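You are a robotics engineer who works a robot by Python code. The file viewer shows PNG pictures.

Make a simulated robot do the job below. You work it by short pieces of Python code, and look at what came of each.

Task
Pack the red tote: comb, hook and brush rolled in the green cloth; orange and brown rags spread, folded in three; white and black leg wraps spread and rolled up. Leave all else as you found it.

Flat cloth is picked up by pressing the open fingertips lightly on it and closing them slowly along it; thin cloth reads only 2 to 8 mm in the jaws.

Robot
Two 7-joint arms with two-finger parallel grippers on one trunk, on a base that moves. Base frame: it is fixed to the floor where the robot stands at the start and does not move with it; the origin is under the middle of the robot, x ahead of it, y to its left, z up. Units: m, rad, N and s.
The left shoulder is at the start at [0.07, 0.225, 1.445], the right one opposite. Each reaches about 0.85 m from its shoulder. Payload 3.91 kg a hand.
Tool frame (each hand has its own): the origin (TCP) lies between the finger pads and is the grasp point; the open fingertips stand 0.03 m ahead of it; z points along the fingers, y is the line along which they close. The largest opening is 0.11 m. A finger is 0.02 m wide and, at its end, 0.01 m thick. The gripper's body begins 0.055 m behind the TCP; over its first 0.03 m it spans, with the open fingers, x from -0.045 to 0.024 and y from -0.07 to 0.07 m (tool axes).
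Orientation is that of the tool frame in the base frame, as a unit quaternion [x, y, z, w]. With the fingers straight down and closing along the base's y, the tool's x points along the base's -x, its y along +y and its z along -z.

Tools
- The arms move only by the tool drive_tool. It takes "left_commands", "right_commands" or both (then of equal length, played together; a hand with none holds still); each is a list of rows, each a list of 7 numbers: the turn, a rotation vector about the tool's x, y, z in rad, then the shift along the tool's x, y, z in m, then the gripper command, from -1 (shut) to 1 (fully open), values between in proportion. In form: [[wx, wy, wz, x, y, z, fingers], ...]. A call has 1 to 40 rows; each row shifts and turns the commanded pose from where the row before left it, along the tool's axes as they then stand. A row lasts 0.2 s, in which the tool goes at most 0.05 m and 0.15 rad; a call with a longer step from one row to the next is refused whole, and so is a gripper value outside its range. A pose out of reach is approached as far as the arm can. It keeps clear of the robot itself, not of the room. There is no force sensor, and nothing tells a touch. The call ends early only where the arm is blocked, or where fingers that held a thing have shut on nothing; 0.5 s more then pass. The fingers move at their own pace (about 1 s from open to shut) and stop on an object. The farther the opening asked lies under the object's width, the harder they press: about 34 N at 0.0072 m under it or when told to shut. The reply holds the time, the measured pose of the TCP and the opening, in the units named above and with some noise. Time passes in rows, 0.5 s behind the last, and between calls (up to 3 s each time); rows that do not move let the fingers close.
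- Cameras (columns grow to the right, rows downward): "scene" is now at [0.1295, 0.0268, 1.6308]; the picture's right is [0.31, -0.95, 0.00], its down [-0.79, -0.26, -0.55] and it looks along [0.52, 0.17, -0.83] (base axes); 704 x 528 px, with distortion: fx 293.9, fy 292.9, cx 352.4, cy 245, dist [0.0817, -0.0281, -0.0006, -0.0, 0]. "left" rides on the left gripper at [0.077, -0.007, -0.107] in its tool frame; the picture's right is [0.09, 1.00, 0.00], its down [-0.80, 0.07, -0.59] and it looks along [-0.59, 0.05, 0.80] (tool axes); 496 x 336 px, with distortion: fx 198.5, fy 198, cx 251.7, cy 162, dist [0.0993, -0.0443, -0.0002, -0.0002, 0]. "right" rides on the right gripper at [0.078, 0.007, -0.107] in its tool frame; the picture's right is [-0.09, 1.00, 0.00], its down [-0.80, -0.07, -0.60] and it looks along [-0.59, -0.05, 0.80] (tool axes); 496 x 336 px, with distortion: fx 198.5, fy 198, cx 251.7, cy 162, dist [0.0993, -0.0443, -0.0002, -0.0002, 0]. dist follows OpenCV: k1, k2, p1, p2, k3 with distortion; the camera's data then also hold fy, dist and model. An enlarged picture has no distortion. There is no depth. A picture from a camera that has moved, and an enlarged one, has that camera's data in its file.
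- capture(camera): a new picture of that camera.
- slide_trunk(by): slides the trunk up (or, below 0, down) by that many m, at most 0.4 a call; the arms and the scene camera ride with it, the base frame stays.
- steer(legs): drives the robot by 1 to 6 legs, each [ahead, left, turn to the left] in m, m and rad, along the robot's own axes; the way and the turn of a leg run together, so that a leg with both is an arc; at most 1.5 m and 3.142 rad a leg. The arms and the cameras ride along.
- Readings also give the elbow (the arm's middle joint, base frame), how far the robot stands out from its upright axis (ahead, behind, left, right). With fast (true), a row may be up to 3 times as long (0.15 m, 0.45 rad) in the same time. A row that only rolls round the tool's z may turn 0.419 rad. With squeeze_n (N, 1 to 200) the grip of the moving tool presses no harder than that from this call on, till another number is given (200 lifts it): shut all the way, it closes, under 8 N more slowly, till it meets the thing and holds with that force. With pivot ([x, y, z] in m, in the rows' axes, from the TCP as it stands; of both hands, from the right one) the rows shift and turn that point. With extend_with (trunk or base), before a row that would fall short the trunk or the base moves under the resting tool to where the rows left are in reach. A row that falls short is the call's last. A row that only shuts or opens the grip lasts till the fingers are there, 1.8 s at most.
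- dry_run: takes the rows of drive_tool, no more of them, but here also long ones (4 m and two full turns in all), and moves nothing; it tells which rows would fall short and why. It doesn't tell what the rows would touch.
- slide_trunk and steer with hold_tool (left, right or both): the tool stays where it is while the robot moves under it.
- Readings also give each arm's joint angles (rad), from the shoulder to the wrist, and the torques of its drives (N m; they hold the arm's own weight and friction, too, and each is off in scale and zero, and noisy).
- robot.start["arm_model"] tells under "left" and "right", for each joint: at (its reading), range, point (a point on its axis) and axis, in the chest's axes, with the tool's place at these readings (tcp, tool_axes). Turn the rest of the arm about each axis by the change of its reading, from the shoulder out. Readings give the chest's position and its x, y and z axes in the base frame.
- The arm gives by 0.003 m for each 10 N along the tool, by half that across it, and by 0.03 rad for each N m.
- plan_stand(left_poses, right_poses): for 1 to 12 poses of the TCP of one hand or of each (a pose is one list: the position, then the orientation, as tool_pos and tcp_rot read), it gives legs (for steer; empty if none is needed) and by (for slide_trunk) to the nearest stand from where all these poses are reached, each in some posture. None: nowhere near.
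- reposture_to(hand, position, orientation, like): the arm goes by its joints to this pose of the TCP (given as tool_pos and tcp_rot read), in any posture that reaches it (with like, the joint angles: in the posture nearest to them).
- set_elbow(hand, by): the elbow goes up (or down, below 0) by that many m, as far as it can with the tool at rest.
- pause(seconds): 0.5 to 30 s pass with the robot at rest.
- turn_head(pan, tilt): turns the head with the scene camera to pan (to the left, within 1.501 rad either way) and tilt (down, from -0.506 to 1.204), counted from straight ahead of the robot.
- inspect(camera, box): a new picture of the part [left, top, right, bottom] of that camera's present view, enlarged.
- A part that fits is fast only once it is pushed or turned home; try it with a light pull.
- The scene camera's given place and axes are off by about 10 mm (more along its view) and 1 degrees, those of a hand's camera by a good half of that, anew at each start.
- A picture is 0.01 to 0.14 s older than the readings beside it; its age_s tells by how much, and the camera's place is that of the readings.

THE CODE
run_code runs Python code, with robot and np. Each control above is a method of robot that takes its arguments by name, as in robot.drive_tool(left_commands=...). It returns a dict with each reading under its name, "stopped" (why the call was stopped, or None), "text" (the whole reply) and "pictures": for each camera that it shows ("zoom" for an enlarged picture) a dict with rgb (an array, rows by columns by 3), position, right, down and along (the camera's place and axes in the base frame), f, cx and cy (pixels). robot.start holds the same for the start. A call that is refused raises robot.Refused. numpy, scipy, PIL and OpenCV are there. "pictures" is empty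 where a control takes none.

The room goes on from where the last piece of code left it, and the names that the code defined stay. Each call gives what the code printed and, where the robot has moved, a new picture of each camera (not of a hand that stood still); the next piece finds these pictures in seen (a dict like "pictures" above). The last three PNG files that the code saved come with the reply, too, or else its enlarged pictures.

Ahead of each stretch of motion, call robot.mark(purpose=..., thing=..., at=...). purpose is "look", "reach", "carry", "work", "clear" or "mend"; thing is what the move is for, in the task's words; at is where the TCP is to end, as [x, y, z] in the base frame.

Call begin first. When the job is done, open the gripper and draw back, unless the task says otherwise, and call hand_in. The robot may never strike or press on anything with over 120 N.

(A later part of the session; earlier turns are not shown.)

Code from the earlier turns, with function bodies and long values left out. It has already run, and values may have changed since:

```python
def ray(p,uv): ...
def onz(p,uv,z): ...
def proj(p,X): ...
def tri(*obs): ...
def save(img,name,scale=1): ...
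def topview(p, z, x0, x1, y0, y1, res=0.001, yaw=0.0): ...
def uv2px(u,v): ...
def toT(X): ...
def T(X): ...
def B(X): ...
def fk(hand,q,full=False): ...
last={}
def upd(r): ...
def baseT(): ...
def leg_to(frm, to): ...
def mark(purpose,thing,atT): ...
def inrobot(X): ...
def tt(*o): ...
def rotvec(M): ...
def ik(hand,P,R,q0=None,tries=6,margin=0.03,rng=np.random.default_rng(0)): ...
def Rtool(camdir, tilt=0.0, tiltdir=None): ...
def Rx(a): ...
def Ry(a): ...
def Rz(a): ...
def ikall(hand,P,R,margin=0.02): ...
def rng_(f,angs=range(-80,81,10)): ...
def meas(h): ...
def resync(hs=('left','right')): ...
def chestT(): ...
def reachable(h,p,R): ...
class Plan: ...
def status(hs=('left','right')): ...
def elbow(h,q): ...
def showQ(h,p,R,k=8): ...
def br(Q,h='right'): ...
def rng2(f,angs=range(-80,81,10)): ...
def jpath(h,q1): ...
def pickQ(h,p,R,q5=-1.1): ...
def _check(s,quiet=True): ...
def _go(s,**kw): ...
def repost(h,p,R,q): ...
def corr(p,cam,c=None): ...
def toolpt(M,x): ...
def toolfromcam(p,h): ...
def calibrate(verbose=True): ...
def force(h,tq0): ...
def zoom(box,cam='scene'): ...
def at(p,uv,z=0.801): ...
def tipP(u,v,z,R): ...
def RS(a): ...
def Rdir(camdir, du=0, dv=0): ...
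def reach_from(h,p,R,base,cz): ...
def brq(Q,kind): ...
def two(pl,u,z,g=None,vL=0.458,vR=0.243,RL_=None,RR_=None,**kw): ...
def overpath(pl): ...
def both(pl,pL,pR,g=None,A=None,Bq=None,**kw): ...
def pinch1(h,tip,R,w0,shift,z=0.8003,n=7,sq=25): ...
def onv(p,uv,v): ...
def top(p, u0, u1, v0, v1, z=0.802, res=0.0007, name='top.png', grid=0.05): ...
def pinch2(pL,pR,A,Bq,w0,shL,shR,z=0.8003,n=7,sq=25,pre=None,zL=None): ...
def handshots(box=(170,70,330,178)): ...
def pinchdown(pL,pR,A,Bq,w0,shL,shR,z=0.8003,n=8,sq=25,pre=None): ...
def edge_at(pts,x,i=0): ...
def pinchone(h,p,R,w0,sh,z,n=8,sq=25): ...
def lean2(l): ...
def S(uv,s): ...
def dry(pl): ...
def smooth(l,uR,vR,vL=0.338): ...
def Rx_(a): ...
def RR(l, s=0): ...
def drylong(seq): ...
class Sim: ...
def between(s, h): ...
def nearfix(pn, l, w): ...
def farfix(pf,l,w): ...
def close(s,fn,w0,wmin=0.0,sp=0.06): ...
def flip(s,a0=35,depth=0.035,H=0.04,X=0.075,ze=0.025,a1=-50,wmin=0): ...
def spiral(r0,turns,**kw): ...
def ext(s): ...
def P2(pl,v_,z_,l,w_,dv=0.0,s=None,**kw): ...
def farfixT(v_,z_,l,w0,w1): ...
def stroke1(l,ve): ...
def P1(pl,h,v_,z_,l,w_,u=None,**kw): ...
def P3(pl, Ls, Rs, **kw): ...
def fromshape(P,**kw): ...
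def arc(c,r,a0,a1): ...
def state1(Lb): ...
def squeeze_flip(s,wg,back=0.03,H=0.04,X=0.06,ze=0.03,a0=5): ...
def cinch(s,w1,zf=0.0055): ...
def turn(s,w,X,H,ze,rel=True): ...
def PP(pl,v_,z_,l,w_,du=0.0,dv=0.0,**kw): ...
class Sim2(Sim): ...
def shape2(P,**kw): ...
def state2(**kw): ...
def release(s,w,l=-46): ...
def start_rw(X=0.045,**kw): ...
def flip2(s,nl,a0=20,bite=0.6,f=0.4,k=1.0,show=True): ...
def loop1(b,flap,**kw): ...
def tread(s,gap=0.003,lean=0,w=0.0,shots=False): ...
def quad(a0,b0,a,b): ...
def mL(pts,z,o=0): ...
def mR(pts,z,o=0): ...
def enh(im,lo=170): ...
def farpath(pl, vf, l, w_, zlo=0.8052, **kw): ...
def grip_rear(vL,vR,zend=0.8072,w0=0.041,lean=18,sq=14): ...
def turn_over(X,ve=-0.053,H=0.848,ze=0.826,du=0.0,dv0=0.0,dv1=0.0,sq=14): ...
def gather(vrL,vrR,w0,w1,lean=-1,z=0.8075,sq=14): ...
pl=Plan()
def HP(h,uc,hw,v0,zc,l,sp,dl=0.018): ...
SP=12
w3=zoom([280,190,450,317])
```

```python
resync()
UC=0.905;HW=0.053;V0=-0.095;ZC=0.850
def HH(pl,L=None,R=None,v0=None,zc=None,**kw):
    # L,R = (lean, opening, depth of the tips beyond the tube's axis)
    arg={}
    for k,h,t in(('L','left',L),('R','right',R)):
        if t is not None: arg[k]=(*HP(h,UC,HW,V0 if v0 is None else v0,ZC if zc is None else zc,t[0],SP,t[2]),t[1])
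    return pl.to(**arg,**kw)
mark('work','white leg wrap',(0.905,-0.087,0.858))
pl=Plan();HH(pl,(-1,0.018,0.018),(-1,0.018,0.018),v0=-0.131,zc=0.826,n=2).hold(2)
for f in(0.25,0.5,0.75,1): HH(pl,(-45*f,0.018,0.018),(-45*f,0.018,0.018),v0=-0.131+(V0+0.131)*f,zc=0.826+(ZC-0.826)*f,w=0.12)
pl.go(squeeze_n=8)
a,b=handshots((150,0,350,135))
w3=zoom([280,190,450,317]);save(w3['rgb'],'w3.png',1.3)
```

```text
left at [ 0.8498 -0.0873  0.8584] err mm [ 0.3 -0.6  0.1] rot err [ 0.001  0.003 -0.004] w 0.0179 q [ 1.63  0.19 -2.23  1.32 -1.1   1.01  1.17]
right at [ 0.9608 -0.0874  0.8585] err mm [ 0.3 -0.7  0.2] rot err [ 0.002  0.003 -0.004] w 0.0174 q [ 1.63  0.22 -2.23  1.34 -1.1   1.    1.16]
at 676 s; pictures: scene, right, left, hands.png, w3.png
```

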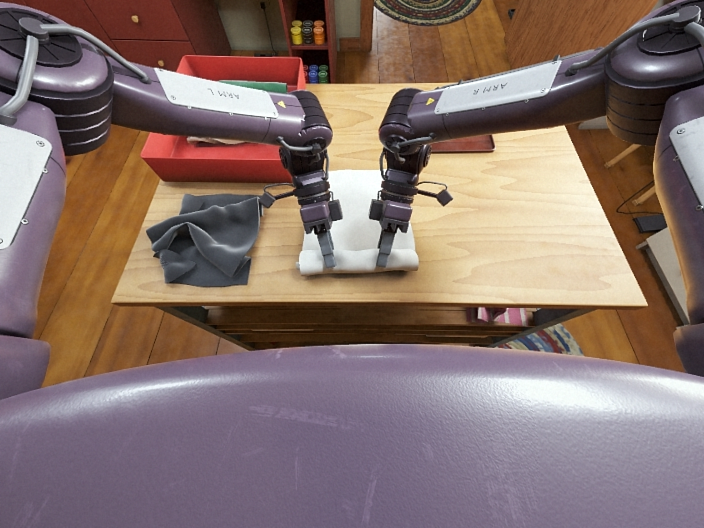

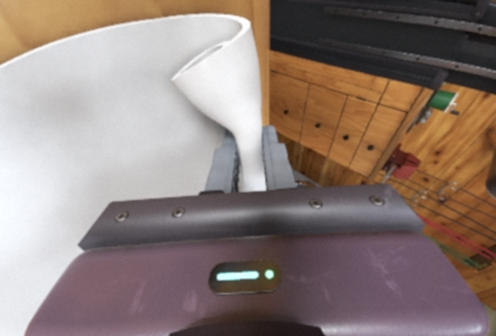

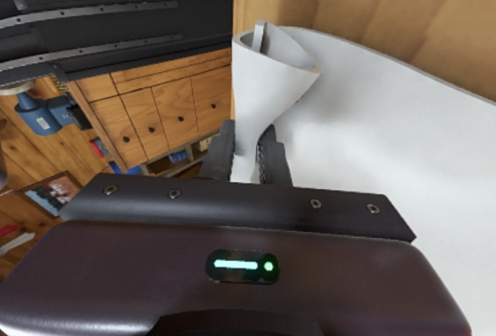

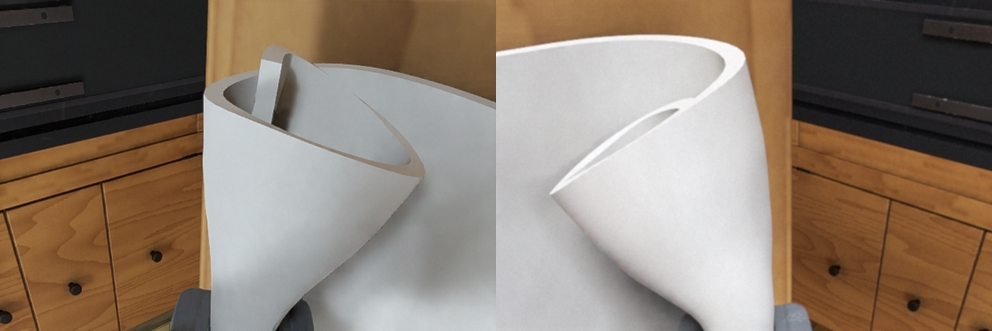

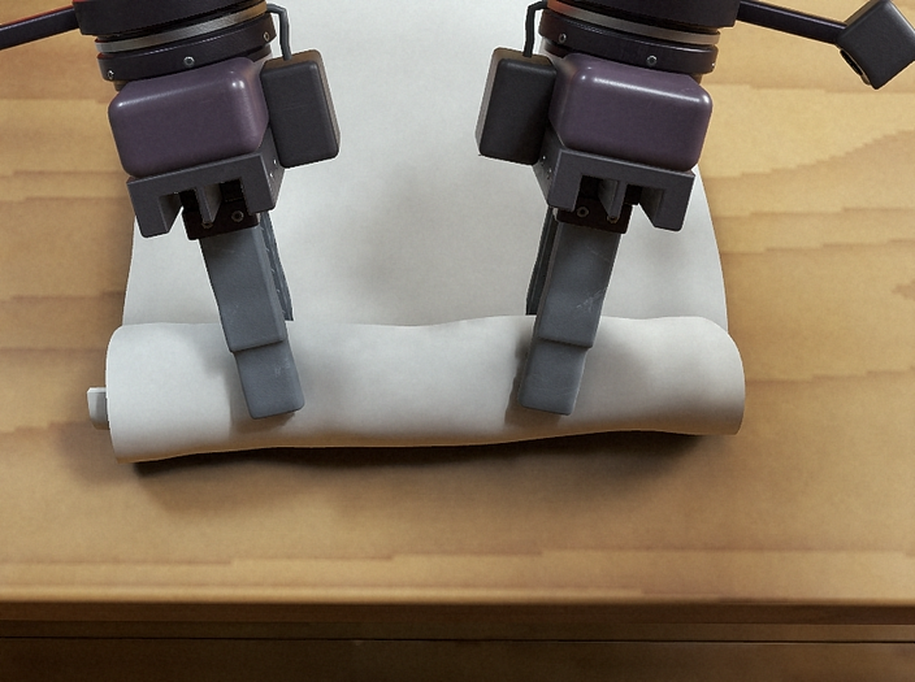

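```python
def swing(pl,h,other=None,l0=-45,l1=42,dl=0.018,wend=0.072):
    k='L' if h=='left' else 'R';ko='R' if h=='left' else 'L'
    HH(pl,**{k:(l0,0.058,dl-0.004)},n=2).hold(1)
    N=11
    for i in range(1,N+1):
        f=i/N;l=l0+(l1-l0)*f
        arg={k:(l,float(np.interp(f,[0,0.25,0.6,1],[0.058,0.095,0.095,wend])),float(np.interp(f,[0,0.3,0.7,1],[dl-0.004,0.0,0.0,dl])))}
        if other: arg[ko]=(other[0]+(other[1]-other[0])*f,other[2],dl)
        HH(pl,**arg,w=0.149,v=0.05)
    return pl
mark('work','white leg wrap',(0.96,-0.103,0.859))
swing(Plan(),'right').hold(1).go(squeeze_n=8)
a,b=handshots((120,0,380,176))
w3=zoom([280,190,450,317]);save(w3['rgb'],'w3.png',1.3)
```

```text
right at [ 0.9605 -0.1018  0.8585] err mm [-0.   1.1 -0.2] rot err [-0.002  0.002 -0.011] w 0.0733 q [ 1.7   0.36 -2.35  2.29 -0.74 -1.09  1.57]
at 680 s; pictures: scene, right, hands.png, w3.png
```

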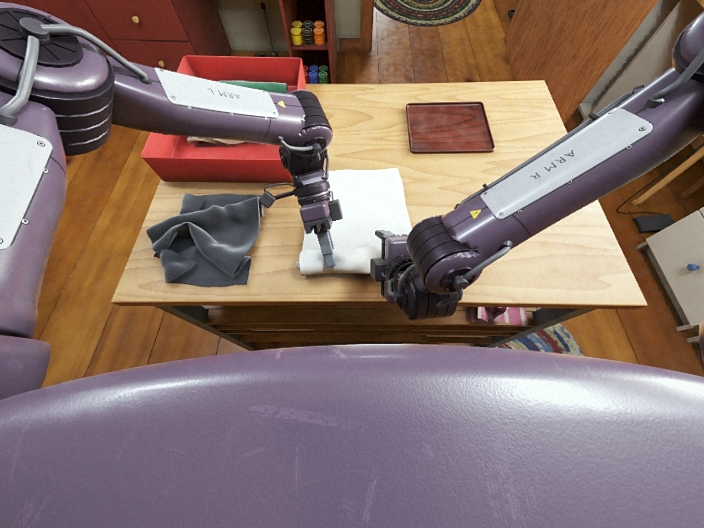

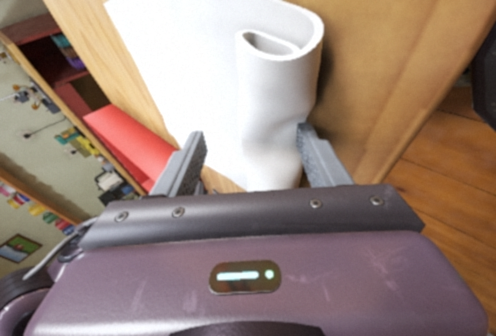

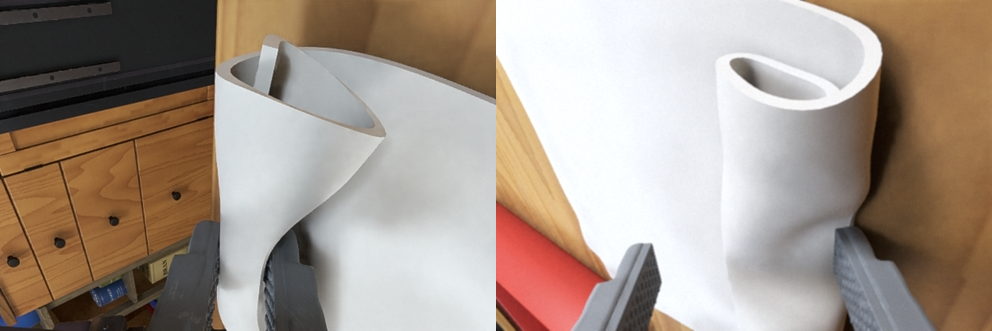

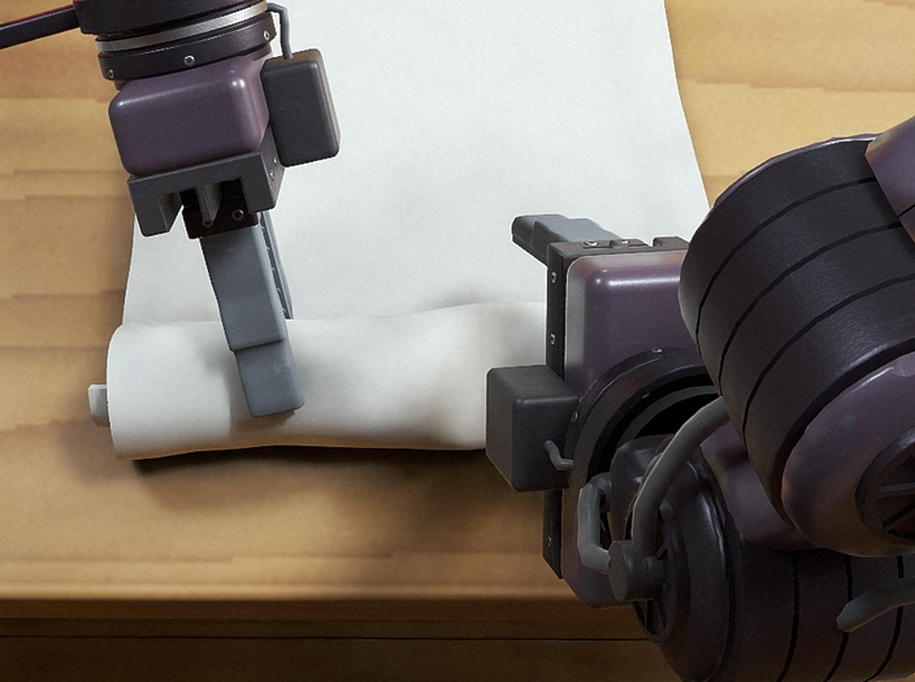

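```python
def handover(h,wg,dl=0.018,sq=8,l1=42,lo=-45):
    # h closes and turns; the other hand opens and swings back
    k='L' if h=='left' else 'R';o='right' if h=='left' else 'left'
    pl=Plan();HH(pl,**{k:(l1,wg,dl)},n=4).hold(2)
    swing(pl,o,other=(l1,lo,wg),l0=lo,l1=l1,dl=dl);return pl.go(squeeze_n=sq)
mark('work','white leg wrap',(0.96,-0.087,0.858))
pl=Plan();HH(pl,R=(42,0.018,0.018),n=4).hold(2).go(squeeze_n=8)
a0,b0=zoom([120,0,380,176],'left'),zoom([120,0,380,176],'right')
swing(Plan(),'left',other=(42,-45,0.018)).go(squeeze_n=8)
a,b=zoom([120,0,380,176],'left'),zoom([120,0,380,176],'right');quad(a0,b0,a,b)
w3=zoom([280,190,450,317]);save(w3['rgb'],'w3.png',1.3)
```

```text
right at [ 0.9604 -0.102   0.8588] err mm [-0.1  0.9  0.1] rot err [ 0.003  0.001 -0.011] w 0.0172 q [ 1.7   0.36 -2.35  2.29 -0.74 -1.09  1.57]
left at [ 0.8502 -0.1036  0.8607] err mm [ 0.7 -0.7  2. ] rot err [-0.     0.006 -0.006] w 0.072 q [ 1.7   0.33 -2.33  2.28 -0.78 -1.07  1.61]
right at [ 0.961  -0.0861  0.8586] err mm [0.5 0.6 0.3] rot err [ 0.001  0.    -0.007] w 0.0172 q [ 1.6   0.22 -2.19  1.31 -1.17  0.99  1.12]
at 689 s; pictures: scene, right, left, hands.png, w3.png
```

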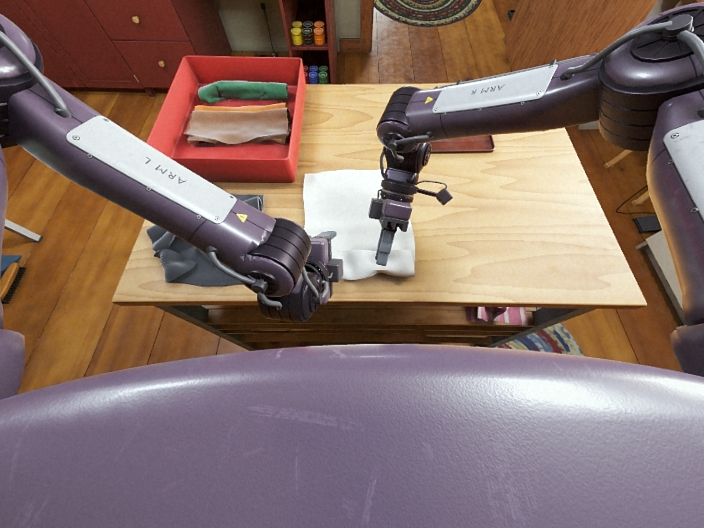

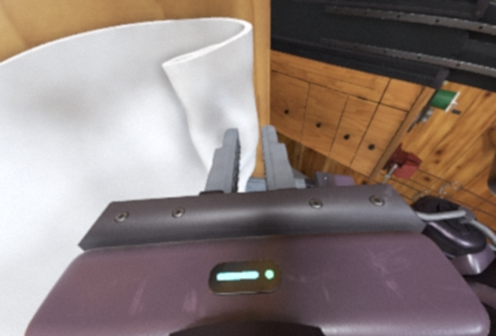

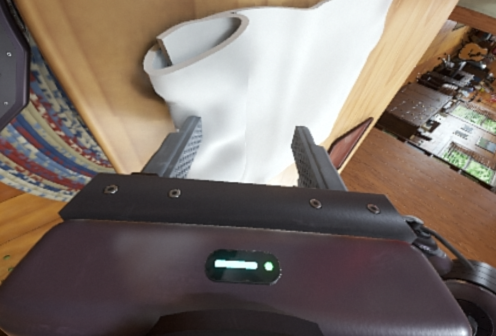

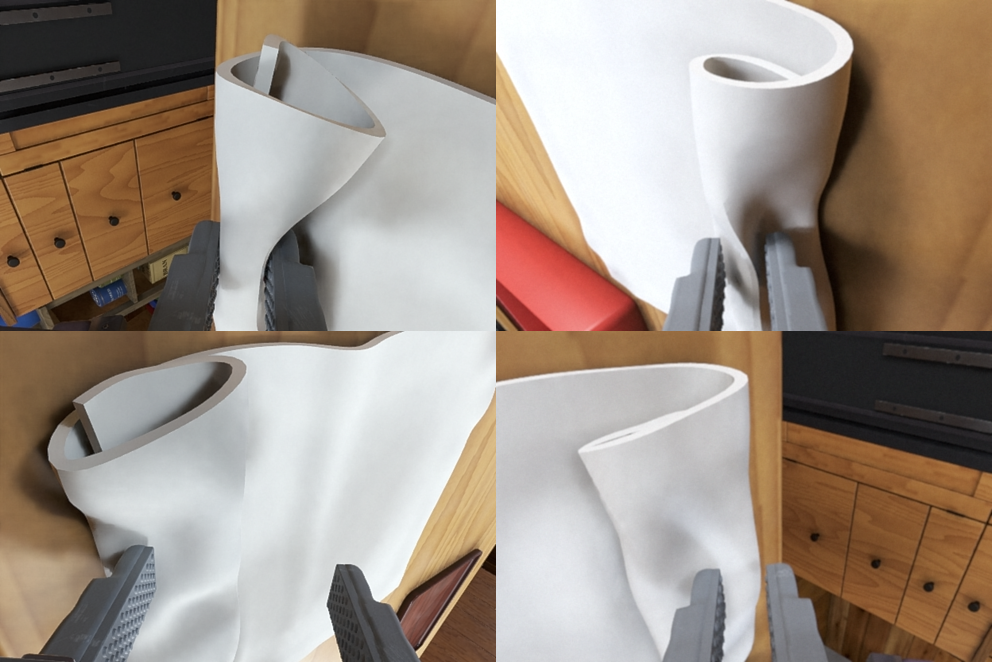

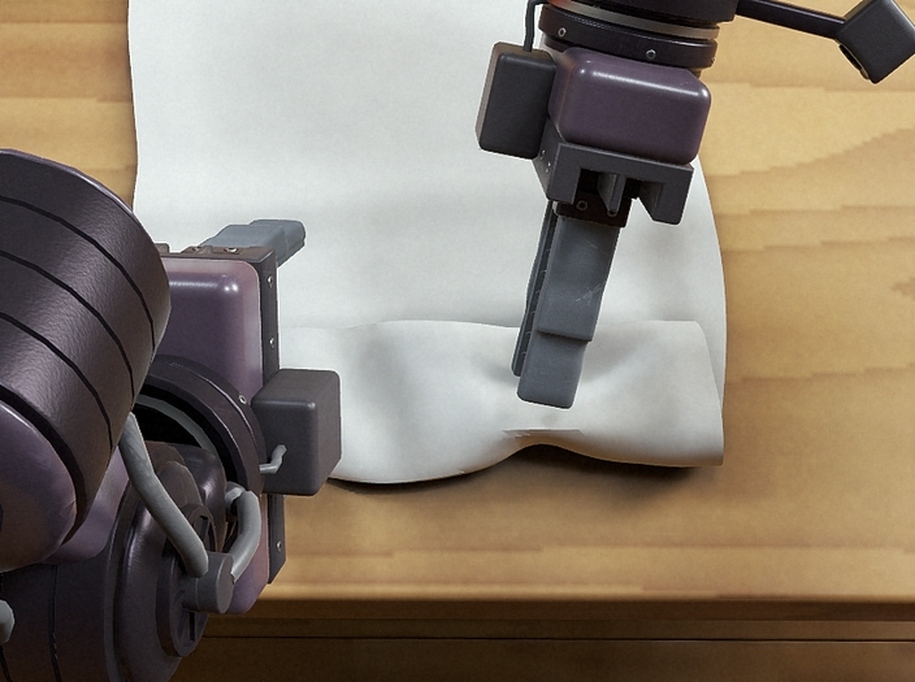

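```python
SP=8;cL,cR=0.835,0.975
mark('mend','white leg wrap',(0.905,-0.125,0.89))
pl=Plan()
A=RR(36,11)[0];Bq=RR(-30,11)[1]
pl.to(L=(tipP(0.852,-0.112,0.868,A),A,0.055),R=(tipP(0.955,-0.10,0.858,Bq),Bq,0.03),v=0.018)
P2(pl,-0.115,0.864,18,0.041,v=0.03)
pl.go(squeeze_n=14)
a,b=handshots((150,0,350,135))
w3=zoom([280,190,450,317]);save(w3['rgb'],'w3.png',1.3)
```

```text
left at [ 0.8309 -0.1237  0.891 ] err mm [ 0.   0.5 -1.3] rot err [ 0.002  0.002 -0.009] w 0.0411 q [ 1.67  0.58 -1.96  2.31 -1.14 -0.48  1.61]
right at [ 0.9792 -0.1225  0.8919] err mm [-0.   1.6 -0.4] rot err [ 0.004  0.004 -0.008] w 0.0421 q [ 1.8   0.56 -2.09  2.33 -1.03 -0.45  1.65]
at 693 s; pictures: scene, right, left, hands.png, w3.png
```

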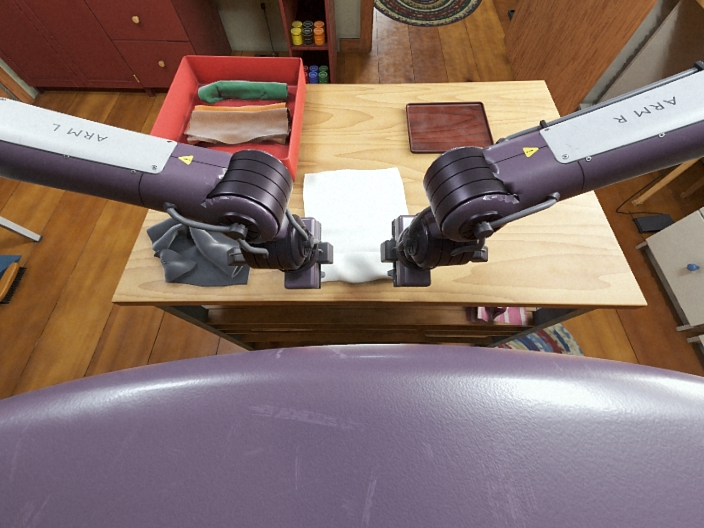

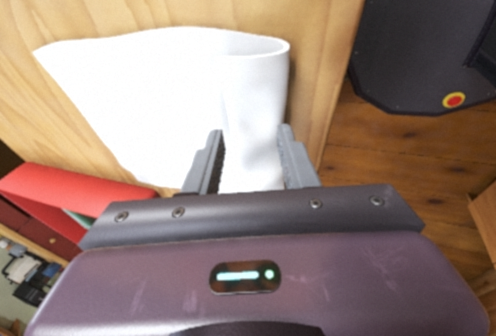

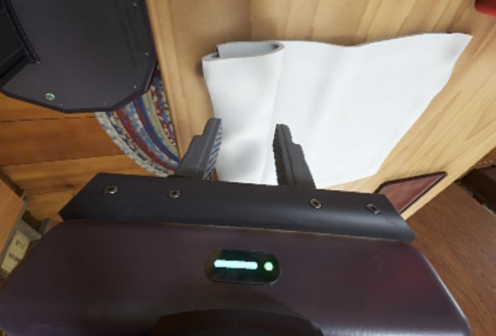

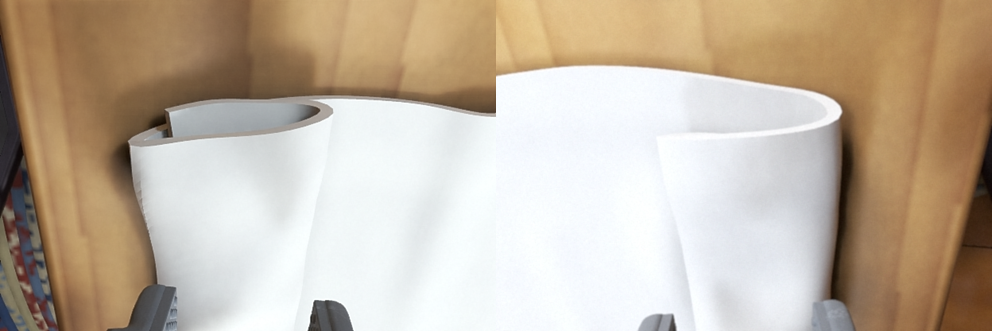

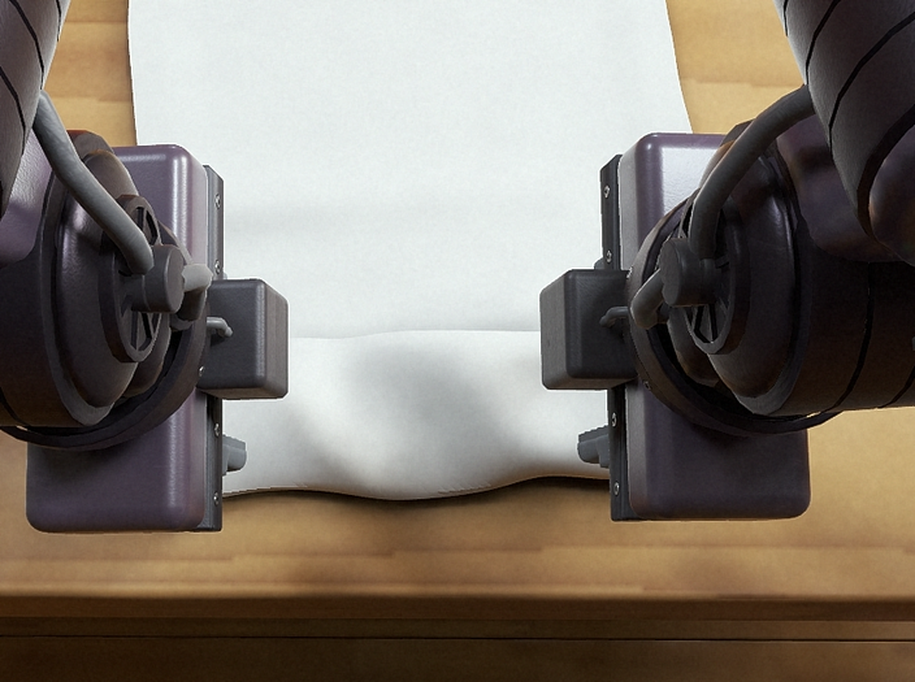

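```python
rl=mL([(130,145),(142,210),(157,280)],0.816);rr=mR([(841,110),(838,200),(829,290)],0.815)
print('rear',rl,rr);print('front',mL([(333,110),(315,200),(298,300)],0.814),mR([(657,140),(675,220),(692,310)],0.816))
print([np.round(at(w3,S(uv,1.3),0.812)[:2],4).tolist() for uv in[(230,495),(300,490),(400,499),(540,476),(605,480)]])
fs=corr(seen['scene'],'scene');print(at(fs,(304,175),0.805),at(fs,(398,168),0.805))
```

```text
rear [[0.7975, -0.1398], [0.8185, -0.1376], [0.8465, -0.1339]] [[1.0269, -0.1338], [0.9993, -0.1338], [0.9634, -0.1315]]
front [[0.7882, -0.0714], [0.8191, -0.0723], [0.8643, -0.0721]] [[1.0183, -0.0706], [0.9893, -0.0713], [0.9473, -0.0707]]
[[0.8357, -0.1382], [0.8627, -0.1366], [0.9013, -0.1408], [0.9558, -0.1321], [0.9809, -0.1341]]
[0.7778 0.1554 0.805 ] [1.0186 0.1745 0.805 ]
at 693 s; pictures: none, as the robot has not moved
```

```python
mark('work','white leg wrap',(0.905,-0.139,0.836))
grip_rear(-0.1355,-0.133,zend=0.8065,w0=0.038)
a0,b0=zoom([150,40,350,175],'left'),zoom([150,40,350,175],'right')
mark('work','white leg wrap',(0.902,-0.05,0.845))
turn_over(0.058,ve=-0.072,H=0.843,ze=0.824,du=-0.003,dv0=0.001,dv1=0.003);cL-=0.003;cR-=0.003
a,b=zoom([150,20,350,155],'left'),zoom([150,20,350,155],'right');quad(a0,b0,a,b)
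w3=zoom([280,190,450,317]);save(w3['rgb'],'w3.png',1.3)
```

```text
left at [ 0.8318 -0.1395  0.8357] err mm [1.  0.2 0.9] rot err [ 0.002  0.004 -0.006] w 0.0049 q [ 1.54  0.55 -2.07  2.24 -1.02 -0.64  1.53]
right at [ 0.9782 -0.1353  0.8372] err mm [-1.   1.9  2.4] rot err [ 0.002  0.002 -0.002] w 0.0099 q [ 1.66  0.52 -2.2   2.26 -0.91 -0.6   1.56]
left at [ 0.8283 -0.0521  0.8436] err mm [ 0.5  1.5 -1. ] rot err [0.005 0.    0.001] w 0.0047 q [ 1.59  0.   -2.42  1.02 -1.24  1.2   0.9 ]
right at [ 0.9763 -0.0463  0.8448] err mm [0.1 1.4 0.2] rot err [ 0.004  0.004 -0.004] w 0.007 q [ 1.58 -0.   -2.43  0.99 -1.25  1.22  0.87]
at 700 s; pictures: scene, right, left, hands.png, w3.png
```

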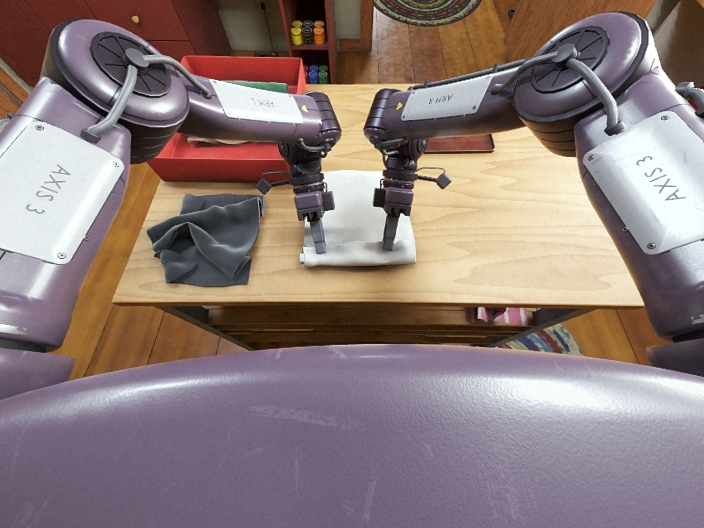

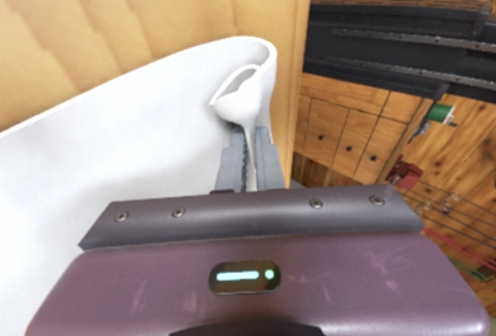

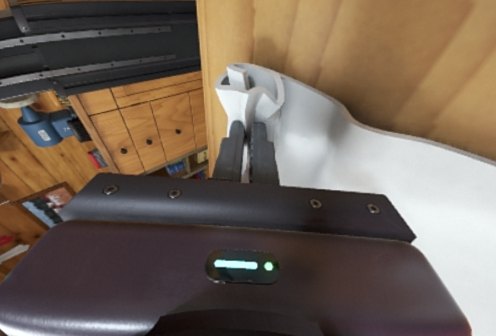

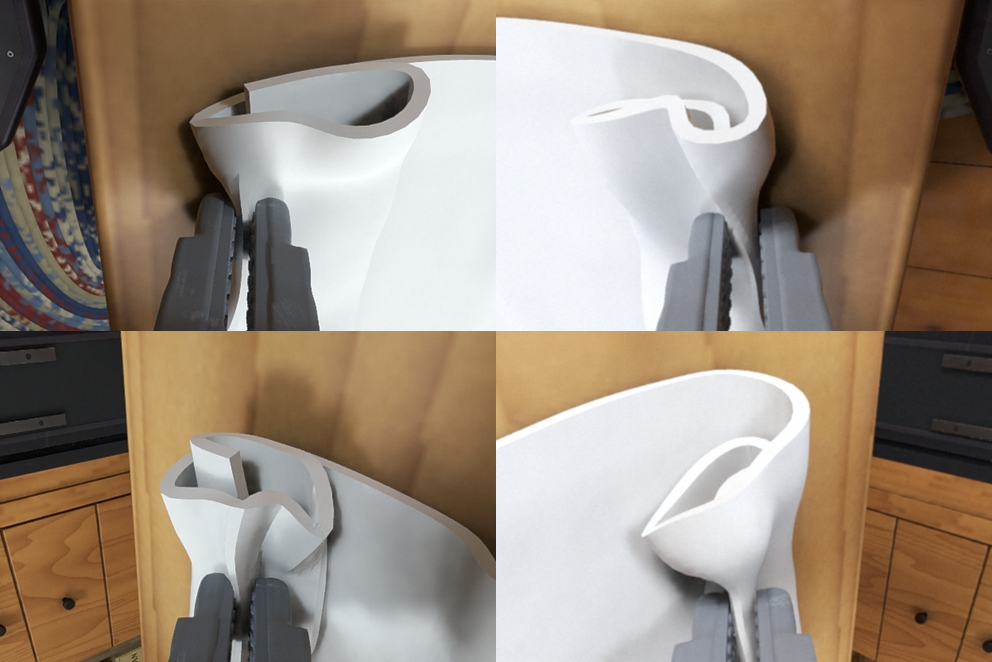

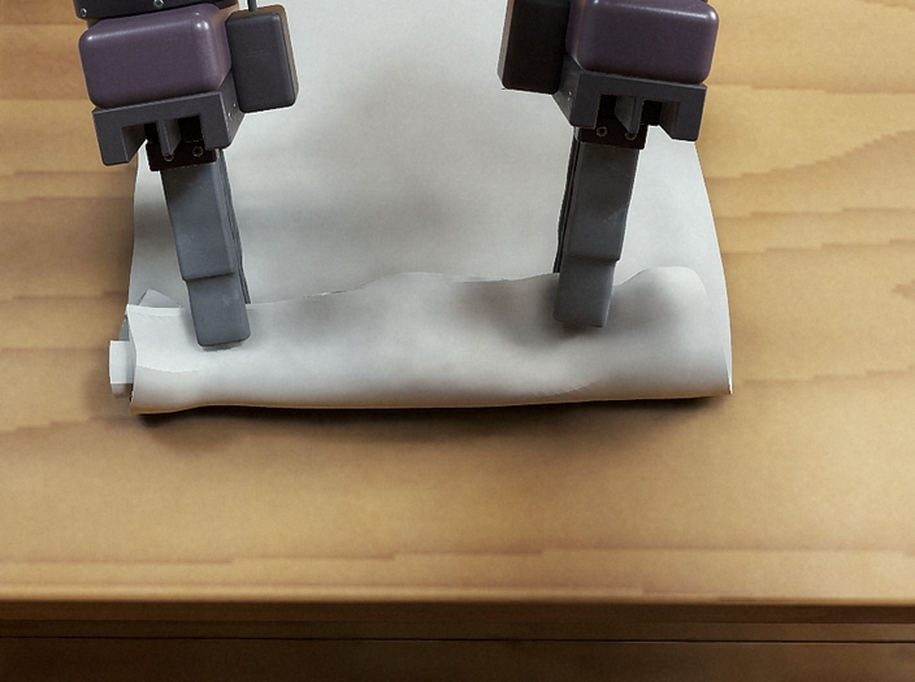

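```python
def letgo(vL,vR,z=0.821,l=-45,wg=0.007,hover=-0.085):
    vm=(vL+vR)/2;dv=(vR-vL)/2;pl=Plan();P2(pl,vm,z,l,0.0,dv=dv,v=0.012).hold(1)
    v2,z2=farfixT(vm,z,l,wg,wg+0.014);P2(pl,v2+0.002,z2-0.001,l,wg+0.014,dv=dv,n=2).hold(2)
    P2(pl,vm+0.018,z+0.008,l+7,wg+0.016,dv=dv,v=0.02);P2(pl,vm+0.032,z+0.032,l+18,wg+0.022,dv=dv/2,v=0.03)
    P2(pl,(vm+hover)/2+0.02,z+0.058,-5,0.04,v=0.03);P2(pl,hover,z+0.05,18,0.042,v=0.03);pl.go(squeeze_n=14)
mark('work','white leg wrap',(0.902,-0.095,0.90))
letgo(-0.053,-0.064,hover=-0.088)
a,b=handshots((150,0,350,135))
w3=zoom([280,190,450,317]);save(w3['rgb'],'w3.png',1.3)
```

```text
left at [ 0.8283 -0.0955  0.8983] err mm [ 0.5  1.7 -1. ] rot err [-0.     0.006 -0.004] w 0.0403 q [ 1.83  0.55 -2.09  2.25 -1.01 -0.37  1.57]
right at [ 0.9764 -0.0957  0.8996] err mm [0.3 1.5 0.3] rot err [ 0.     0.006 -0.003] w 0.0429 q [ 1.82  0.57 -2.09  2.26 -1.01 -0.38  1.58]
at 704 s; pictures: scene, right, left, hands.png, w3.png
```

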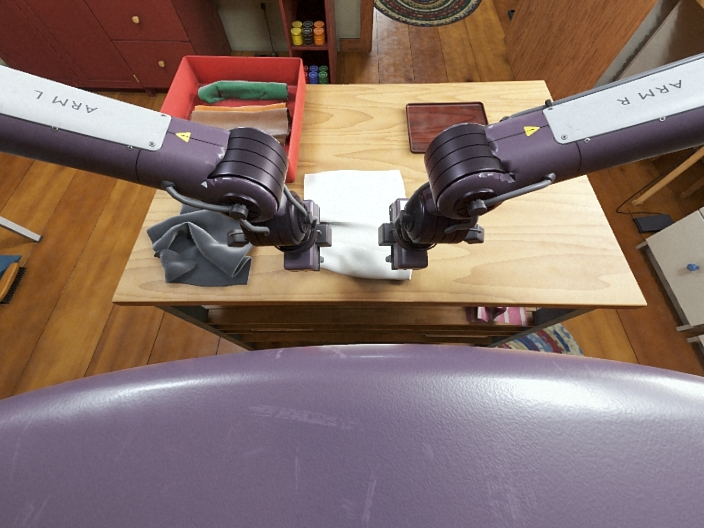

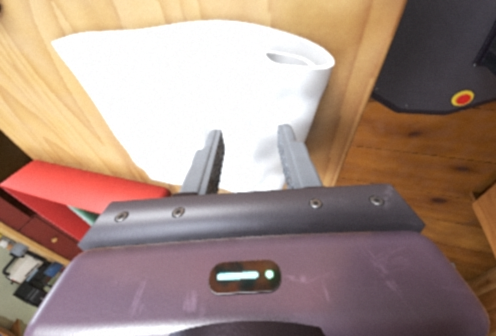

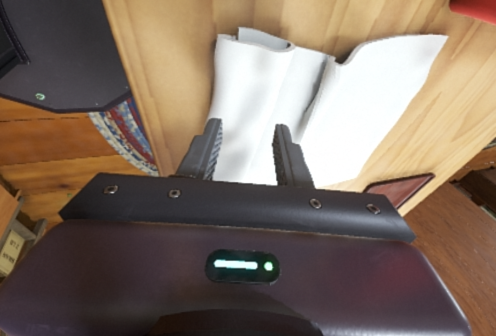

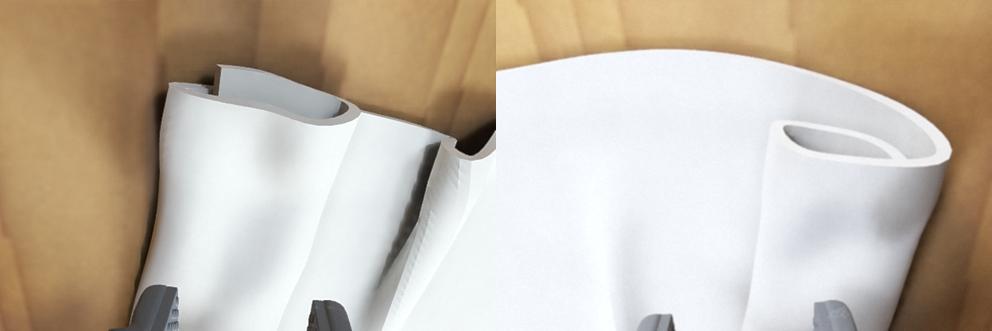

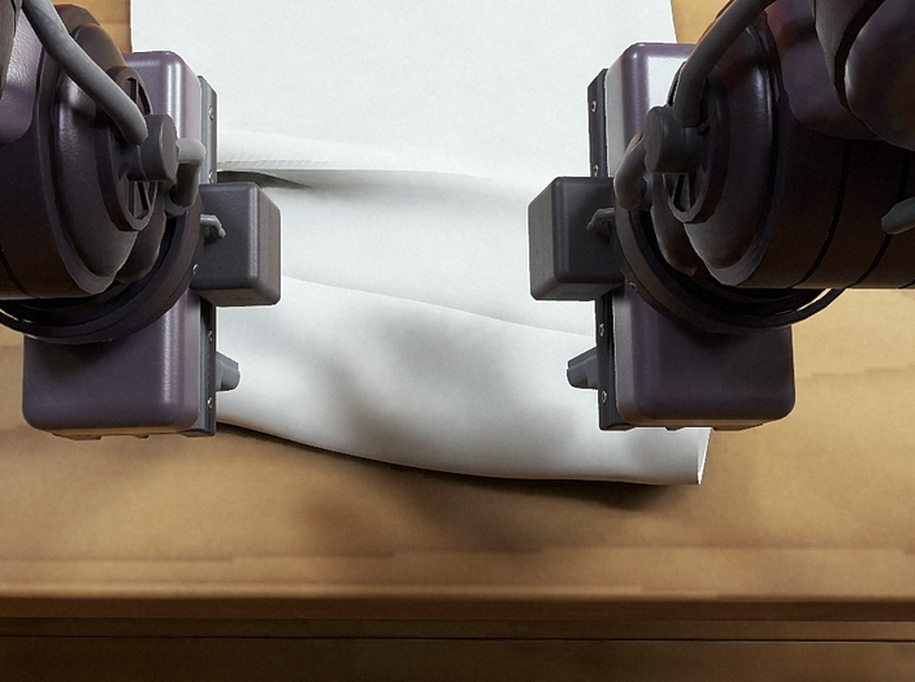

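```python
import inspect as _ins
status()
a,b=handshots((100,0,400,200))
```

```text
left at [ 0.8283 -0.0955  0.8983] err mm [ 0.5  1.7 -1. ] rot err [-0.     0.006 -0.004] w 0.0403 q [ 1.83  0.55 -2.09  2.25 -1.01 -0.37  1.57]
right at [ 0.9764 -0.0957  0.8996] err mm [0.3 1.5 0.3] rot err [ 0.     0.006 -0.003] w 0.0429 q [ 1.82  0.57 -2.09  2.26 -1.01 -0.38  1.58]
at 704 s; pictures: hands.png
```

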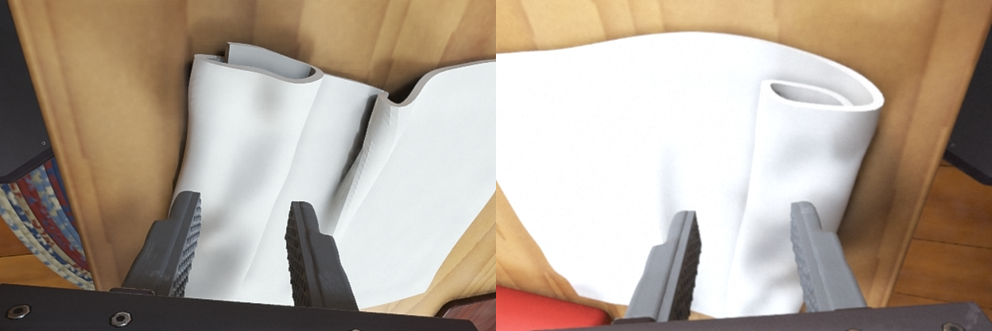

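```python
p=corr(robot.capture(camera='scene')['pictures']['scene'],'scene');save(p['rgb'],'scene.png')
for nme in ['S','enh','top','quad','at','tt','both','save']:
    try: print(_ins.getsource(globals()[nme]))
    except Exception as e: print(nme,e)
a0=corr(robot.capture(camera='left')['pictures']['left'],'left');b0=corr(robot.capture(camera='right')['pictures']['right'],'right')
save(np.concatenate([a0['rgb'],b0['rgb']],1),'full.png')
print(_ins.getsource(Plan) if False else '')
```

```text
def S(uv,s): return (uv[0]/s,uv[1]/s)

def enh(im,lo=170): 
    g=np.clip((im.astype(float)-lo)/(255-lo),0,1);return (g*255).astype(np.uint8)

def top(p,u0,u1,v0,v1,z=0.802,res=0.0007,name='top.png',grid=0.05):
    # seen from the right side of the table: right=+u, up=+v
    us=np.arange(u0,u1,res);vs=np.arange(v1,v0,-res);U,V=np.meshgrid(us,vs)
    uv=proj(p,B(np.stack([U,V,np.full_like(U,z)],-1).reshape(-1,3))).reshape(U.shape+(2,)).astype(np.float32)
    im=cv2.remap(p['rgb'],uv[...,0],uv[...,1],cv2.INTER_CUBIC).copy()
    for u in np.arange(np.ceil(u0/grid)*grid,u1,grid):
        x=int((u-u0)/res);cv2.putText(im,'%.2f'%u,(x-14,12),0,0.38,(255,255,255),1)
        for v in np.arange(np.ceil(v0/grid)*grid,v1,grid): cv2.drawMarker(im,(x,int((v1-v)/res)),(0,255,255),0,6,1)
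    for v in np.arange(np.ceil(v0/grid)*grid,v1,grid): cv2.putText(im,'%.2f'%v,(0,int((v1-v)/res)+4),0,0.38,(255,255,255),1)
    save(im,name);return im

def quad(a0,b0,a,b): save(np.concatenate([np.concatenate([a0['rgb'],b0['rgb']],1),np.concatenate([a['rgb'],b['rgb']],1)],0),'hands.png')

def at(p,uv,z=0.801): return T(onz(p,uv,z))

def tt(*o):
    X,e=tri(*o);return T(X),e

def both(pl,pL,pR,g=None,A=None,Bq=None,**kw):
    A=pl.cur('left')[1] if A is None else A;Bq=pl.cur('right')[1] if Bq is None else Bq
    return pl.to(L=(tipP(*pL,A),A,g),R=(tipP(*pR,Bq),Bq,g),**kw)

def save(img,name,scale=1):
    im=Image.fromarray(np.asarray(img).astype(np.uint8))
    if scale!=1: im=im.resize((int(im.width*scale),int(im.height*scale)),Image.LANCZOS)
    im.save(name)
at 704 s; pictures: scene.png, full.png
```

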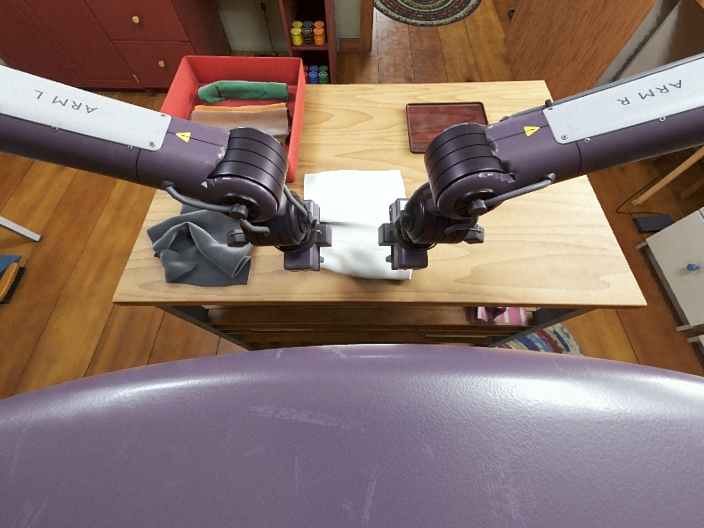

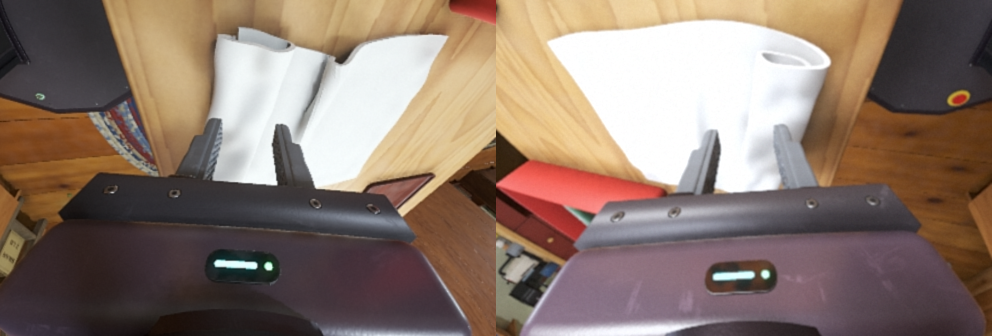

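```python
a,b=handshots((190,10,360,125))
z1=zoom([285,160,425,290]);save(z1['rgb'],'z1.png');print(z1['rgb'].shape)
```

```text
(525, 704, 3)
at 704 s; pictures: hands.png, z1.png
```

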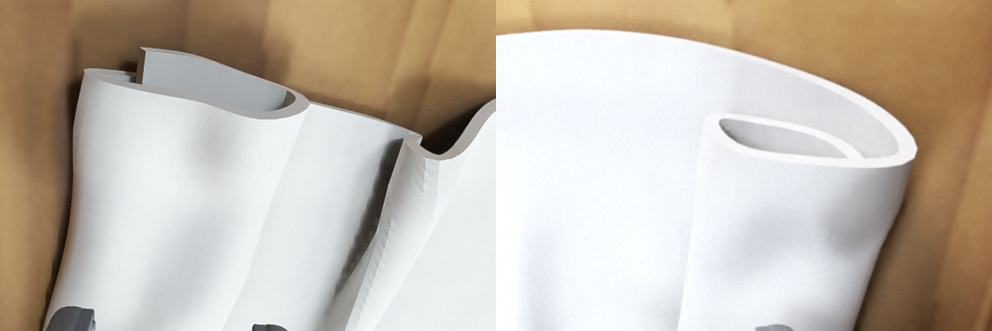

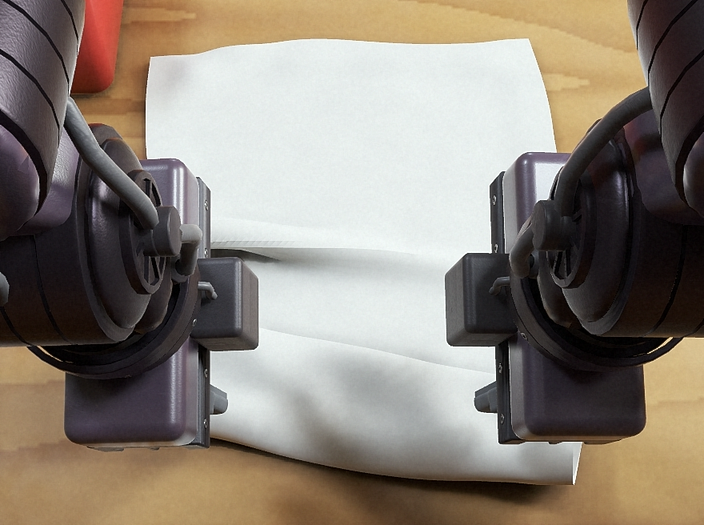

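```python
print('L rear',mL([(85,72),(73,140),(72,200),(62,260),(48,315)],0.810))
print('L front',mL([(309,103),(290,155),(265,225),(243,300)],0.810))
print('L wrinkle',mL([(420,138),(400,170),(370,250)],0.812))
print('R rear',mR([(916,150),(905,185),(885,240),(868,320)],0.810))
print('R front',mR([(704,120),(695,180),(686,260),(678,320)],0.810))
print('R base edge',mR([(500,36),(600,31),(700,43),(800,68),(870,100)],0.804))
print('L base edge',mL([(145,50),(230,66),(310,102),(410,130)],0.804))
print('scene', [np.round(at(z1,q,0.804)[:2],3).tolist() for q in [(150,57),(320,40),(527,39),(553,170),(148,150)]])
print('scene rear', [np.round(at(z1,q,0.81)[:2],3).tolist() for q in [(212,438),(300,461),(400,477),(500,482),(574,484)]])
print('scene front', [np.round(at(z1,q,0.815)[:2],3).tolist() for q in [(262,328),(350,342),(420,360),(490,373)]])
```

```text
L rear [[0.7815, -0.0969], [0.7988, -0.1009], [0.8164, -0.102], [0.8364, -0.1062], [0.8571, -0.1122]]
L front [[0.7889, -0.0271], [0.8043, -0.03], [0.8281, -0.0342], [0.8583, -0.0375]]
L wrinkle [[0.799, 0.0167], [0.8095, 0.013], [0.8396, 0.0115]]
R rear [[1.0083, -0.1408], [0.9987, -0.1396], [0.9818, -0.1367], [0.9527, -0.1355]]
R front [[1.0156, -0.0809], [0.9982, -0.077], [0.9703, -0.0718], [0.9449, -0.0665]]
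R base edge [[1.037, -0.0163], [1.0373, -0.0494], [1.0336, -0.0792], [1.027, -0.1073], [1.019, -0.1268]]
L base edge [[0.7772, -0.0787], [0.7807, -0.0525], [0.7903, -0.0235], [0.799, 0.0179]]
scene [[0.779, 0.159], [0.887, 0.172], [1.02, 0.17], [1.027, 0.067], [0.783, 0.086]]
scene rear [[0.83, -0.107], [0.876, -0.12], [0.928, -0.13], [0.98, -0.133], [1.018, -0.135]]
scene front [[0.855, -0.044], [0.903, -0.053], [0.941, -0.065], [0.978, -0.073]]
at 704 s; pictures: none, as the robot has not moved
```

```python
mark('reach','white leg wrap',(0.902,-0.116,0.837))
grip_rear(-0.106,-0.135)
print(last['left_width'],last['right_width'])
mark('work','white leg wrap',(0.91,-0.05,0.847))
pl=Plan();PP(pl,-0.136,0.815,14,0.0,du=0.006,dv=0.0,v=0.015)
X=0.072;ve=-0.071;vp=ve-X;H=0.848
for v_,z_,l in[(vp,0.822,8),(vp+0.12*X,H-0.009,-8),(vp+0.43*X,H,-26),(vp+0.78*X,H-0.007,-40),(ve,0.826,-46)]:
    PP(pl,v_,z_,l,0.0,du=0.008,dv=0.001,v=0.02)
dry(pl)
pl.go(squeeze_n=14)
cL+=0.008;cR+=0.008
status()
a,b=handshots((170,40,370,175))
```

```text
left at [ 0.8275 -0.1089  0.8371] err mm [-0.3  1.3  1.6] rot err [ 0.008  0.003 -0.006] w 0.0057 q [ 1.68  0.51 -2.19  2.18 -0.88 -0.54  1.49]
right at [ 0.9743 -0.1385  0.8372] err mm [-1.9  0.6  1.7] rot err [ 0.008  0.003 -0.   ] w 0.0099 q [ 1.66  0.48 -2.21  2.26 -0.91 -0.61  1.58]
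0.0057 0.0099
left at [ 0.8365 -0.0488  0.8451] err mm [ 0.7  1.8 -1.5] rot err [ 0.004  0.003 -0.003] w 0.0052 q [ 1.58 -0.03 -2.42  0.98 -1.26  1.22  0.88]
right at [ 0.9843 -0.0477  0.8467] err mm [0.1 0.9 0.1] rot err [ 0.004  0.002 -0.007] w 0.0081 q [ 1.6   0.03 -2.42  1.03 -1.24  1.2   0.89]
left at [ 0.8365 -0.0488  0.8451] err mm [ 0.7  1.8 -1.5] rot err [ 0.004  0.003 -0.003] w 0.0052 q [ 1.58 -0.03 -2.42  0.98 -1.26  1.22  0.88]
right at [ 0.9843 -0.0477  0.8467] err mm [0.1 0.9 0.1] rot err [ 0.004  0.002 -0.007] w 0.0081 q [ 1.6   0.03 -2.42  1.03 -1.24  1.2   0.89]
at 712 s; pictures: scene, right, left, hands.png
```

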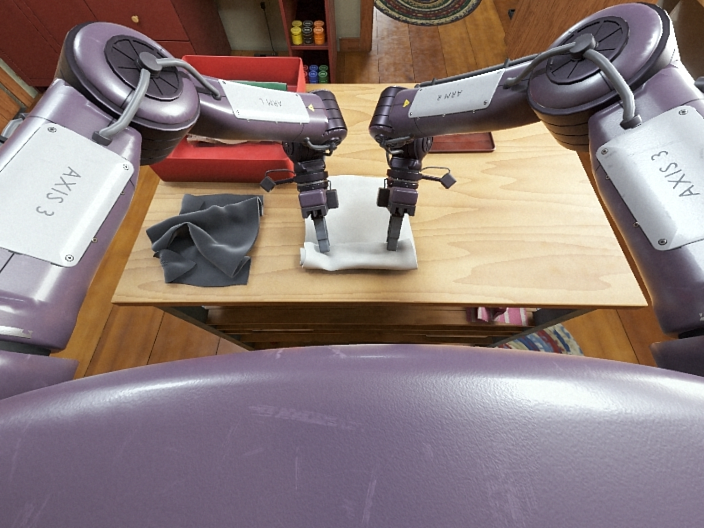

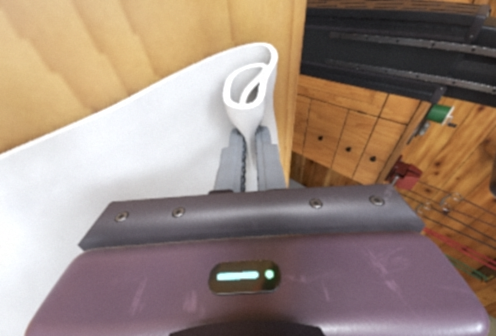

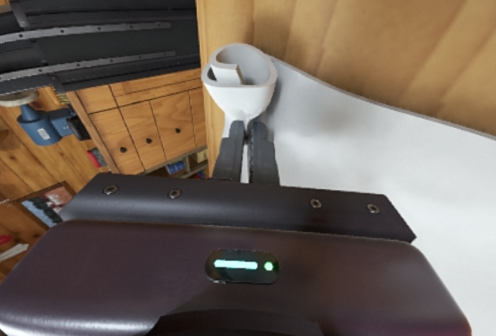

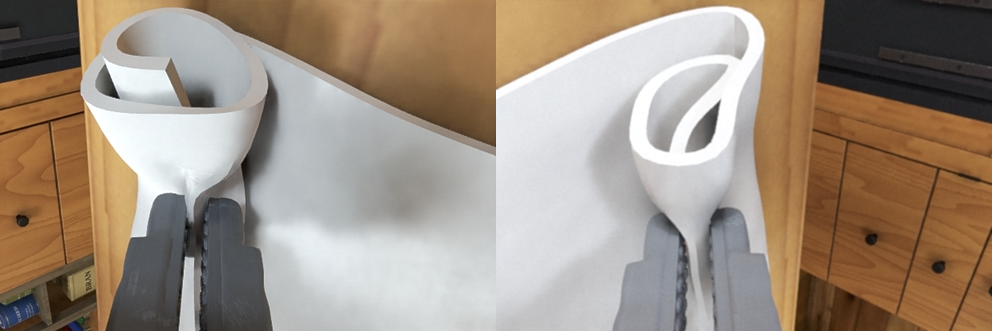

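```python
z1=zoom([285,160,435,285]);save(z1['rgb'],'z1.png');print(z1['rgb'].shape)
print('L rear',mL([(150,10)],0.812),'front',mL([(170,108)],0.828))
print('R rear',mR([(735,8)],0.812),'core rear',mR([(715,56)],0.81),'front',mR([(675,162)],0.828))
```

```text
(525, 704, 3)
L rear [[0.7902, -0.1089]] front [[0.8054, -0.0798]]
R rear [[1.0362, -0.108]] core rear [[1.0247, -0.1002]] front [[1.0119, -0.063]]
at 712 s; pictures: z1.png
```

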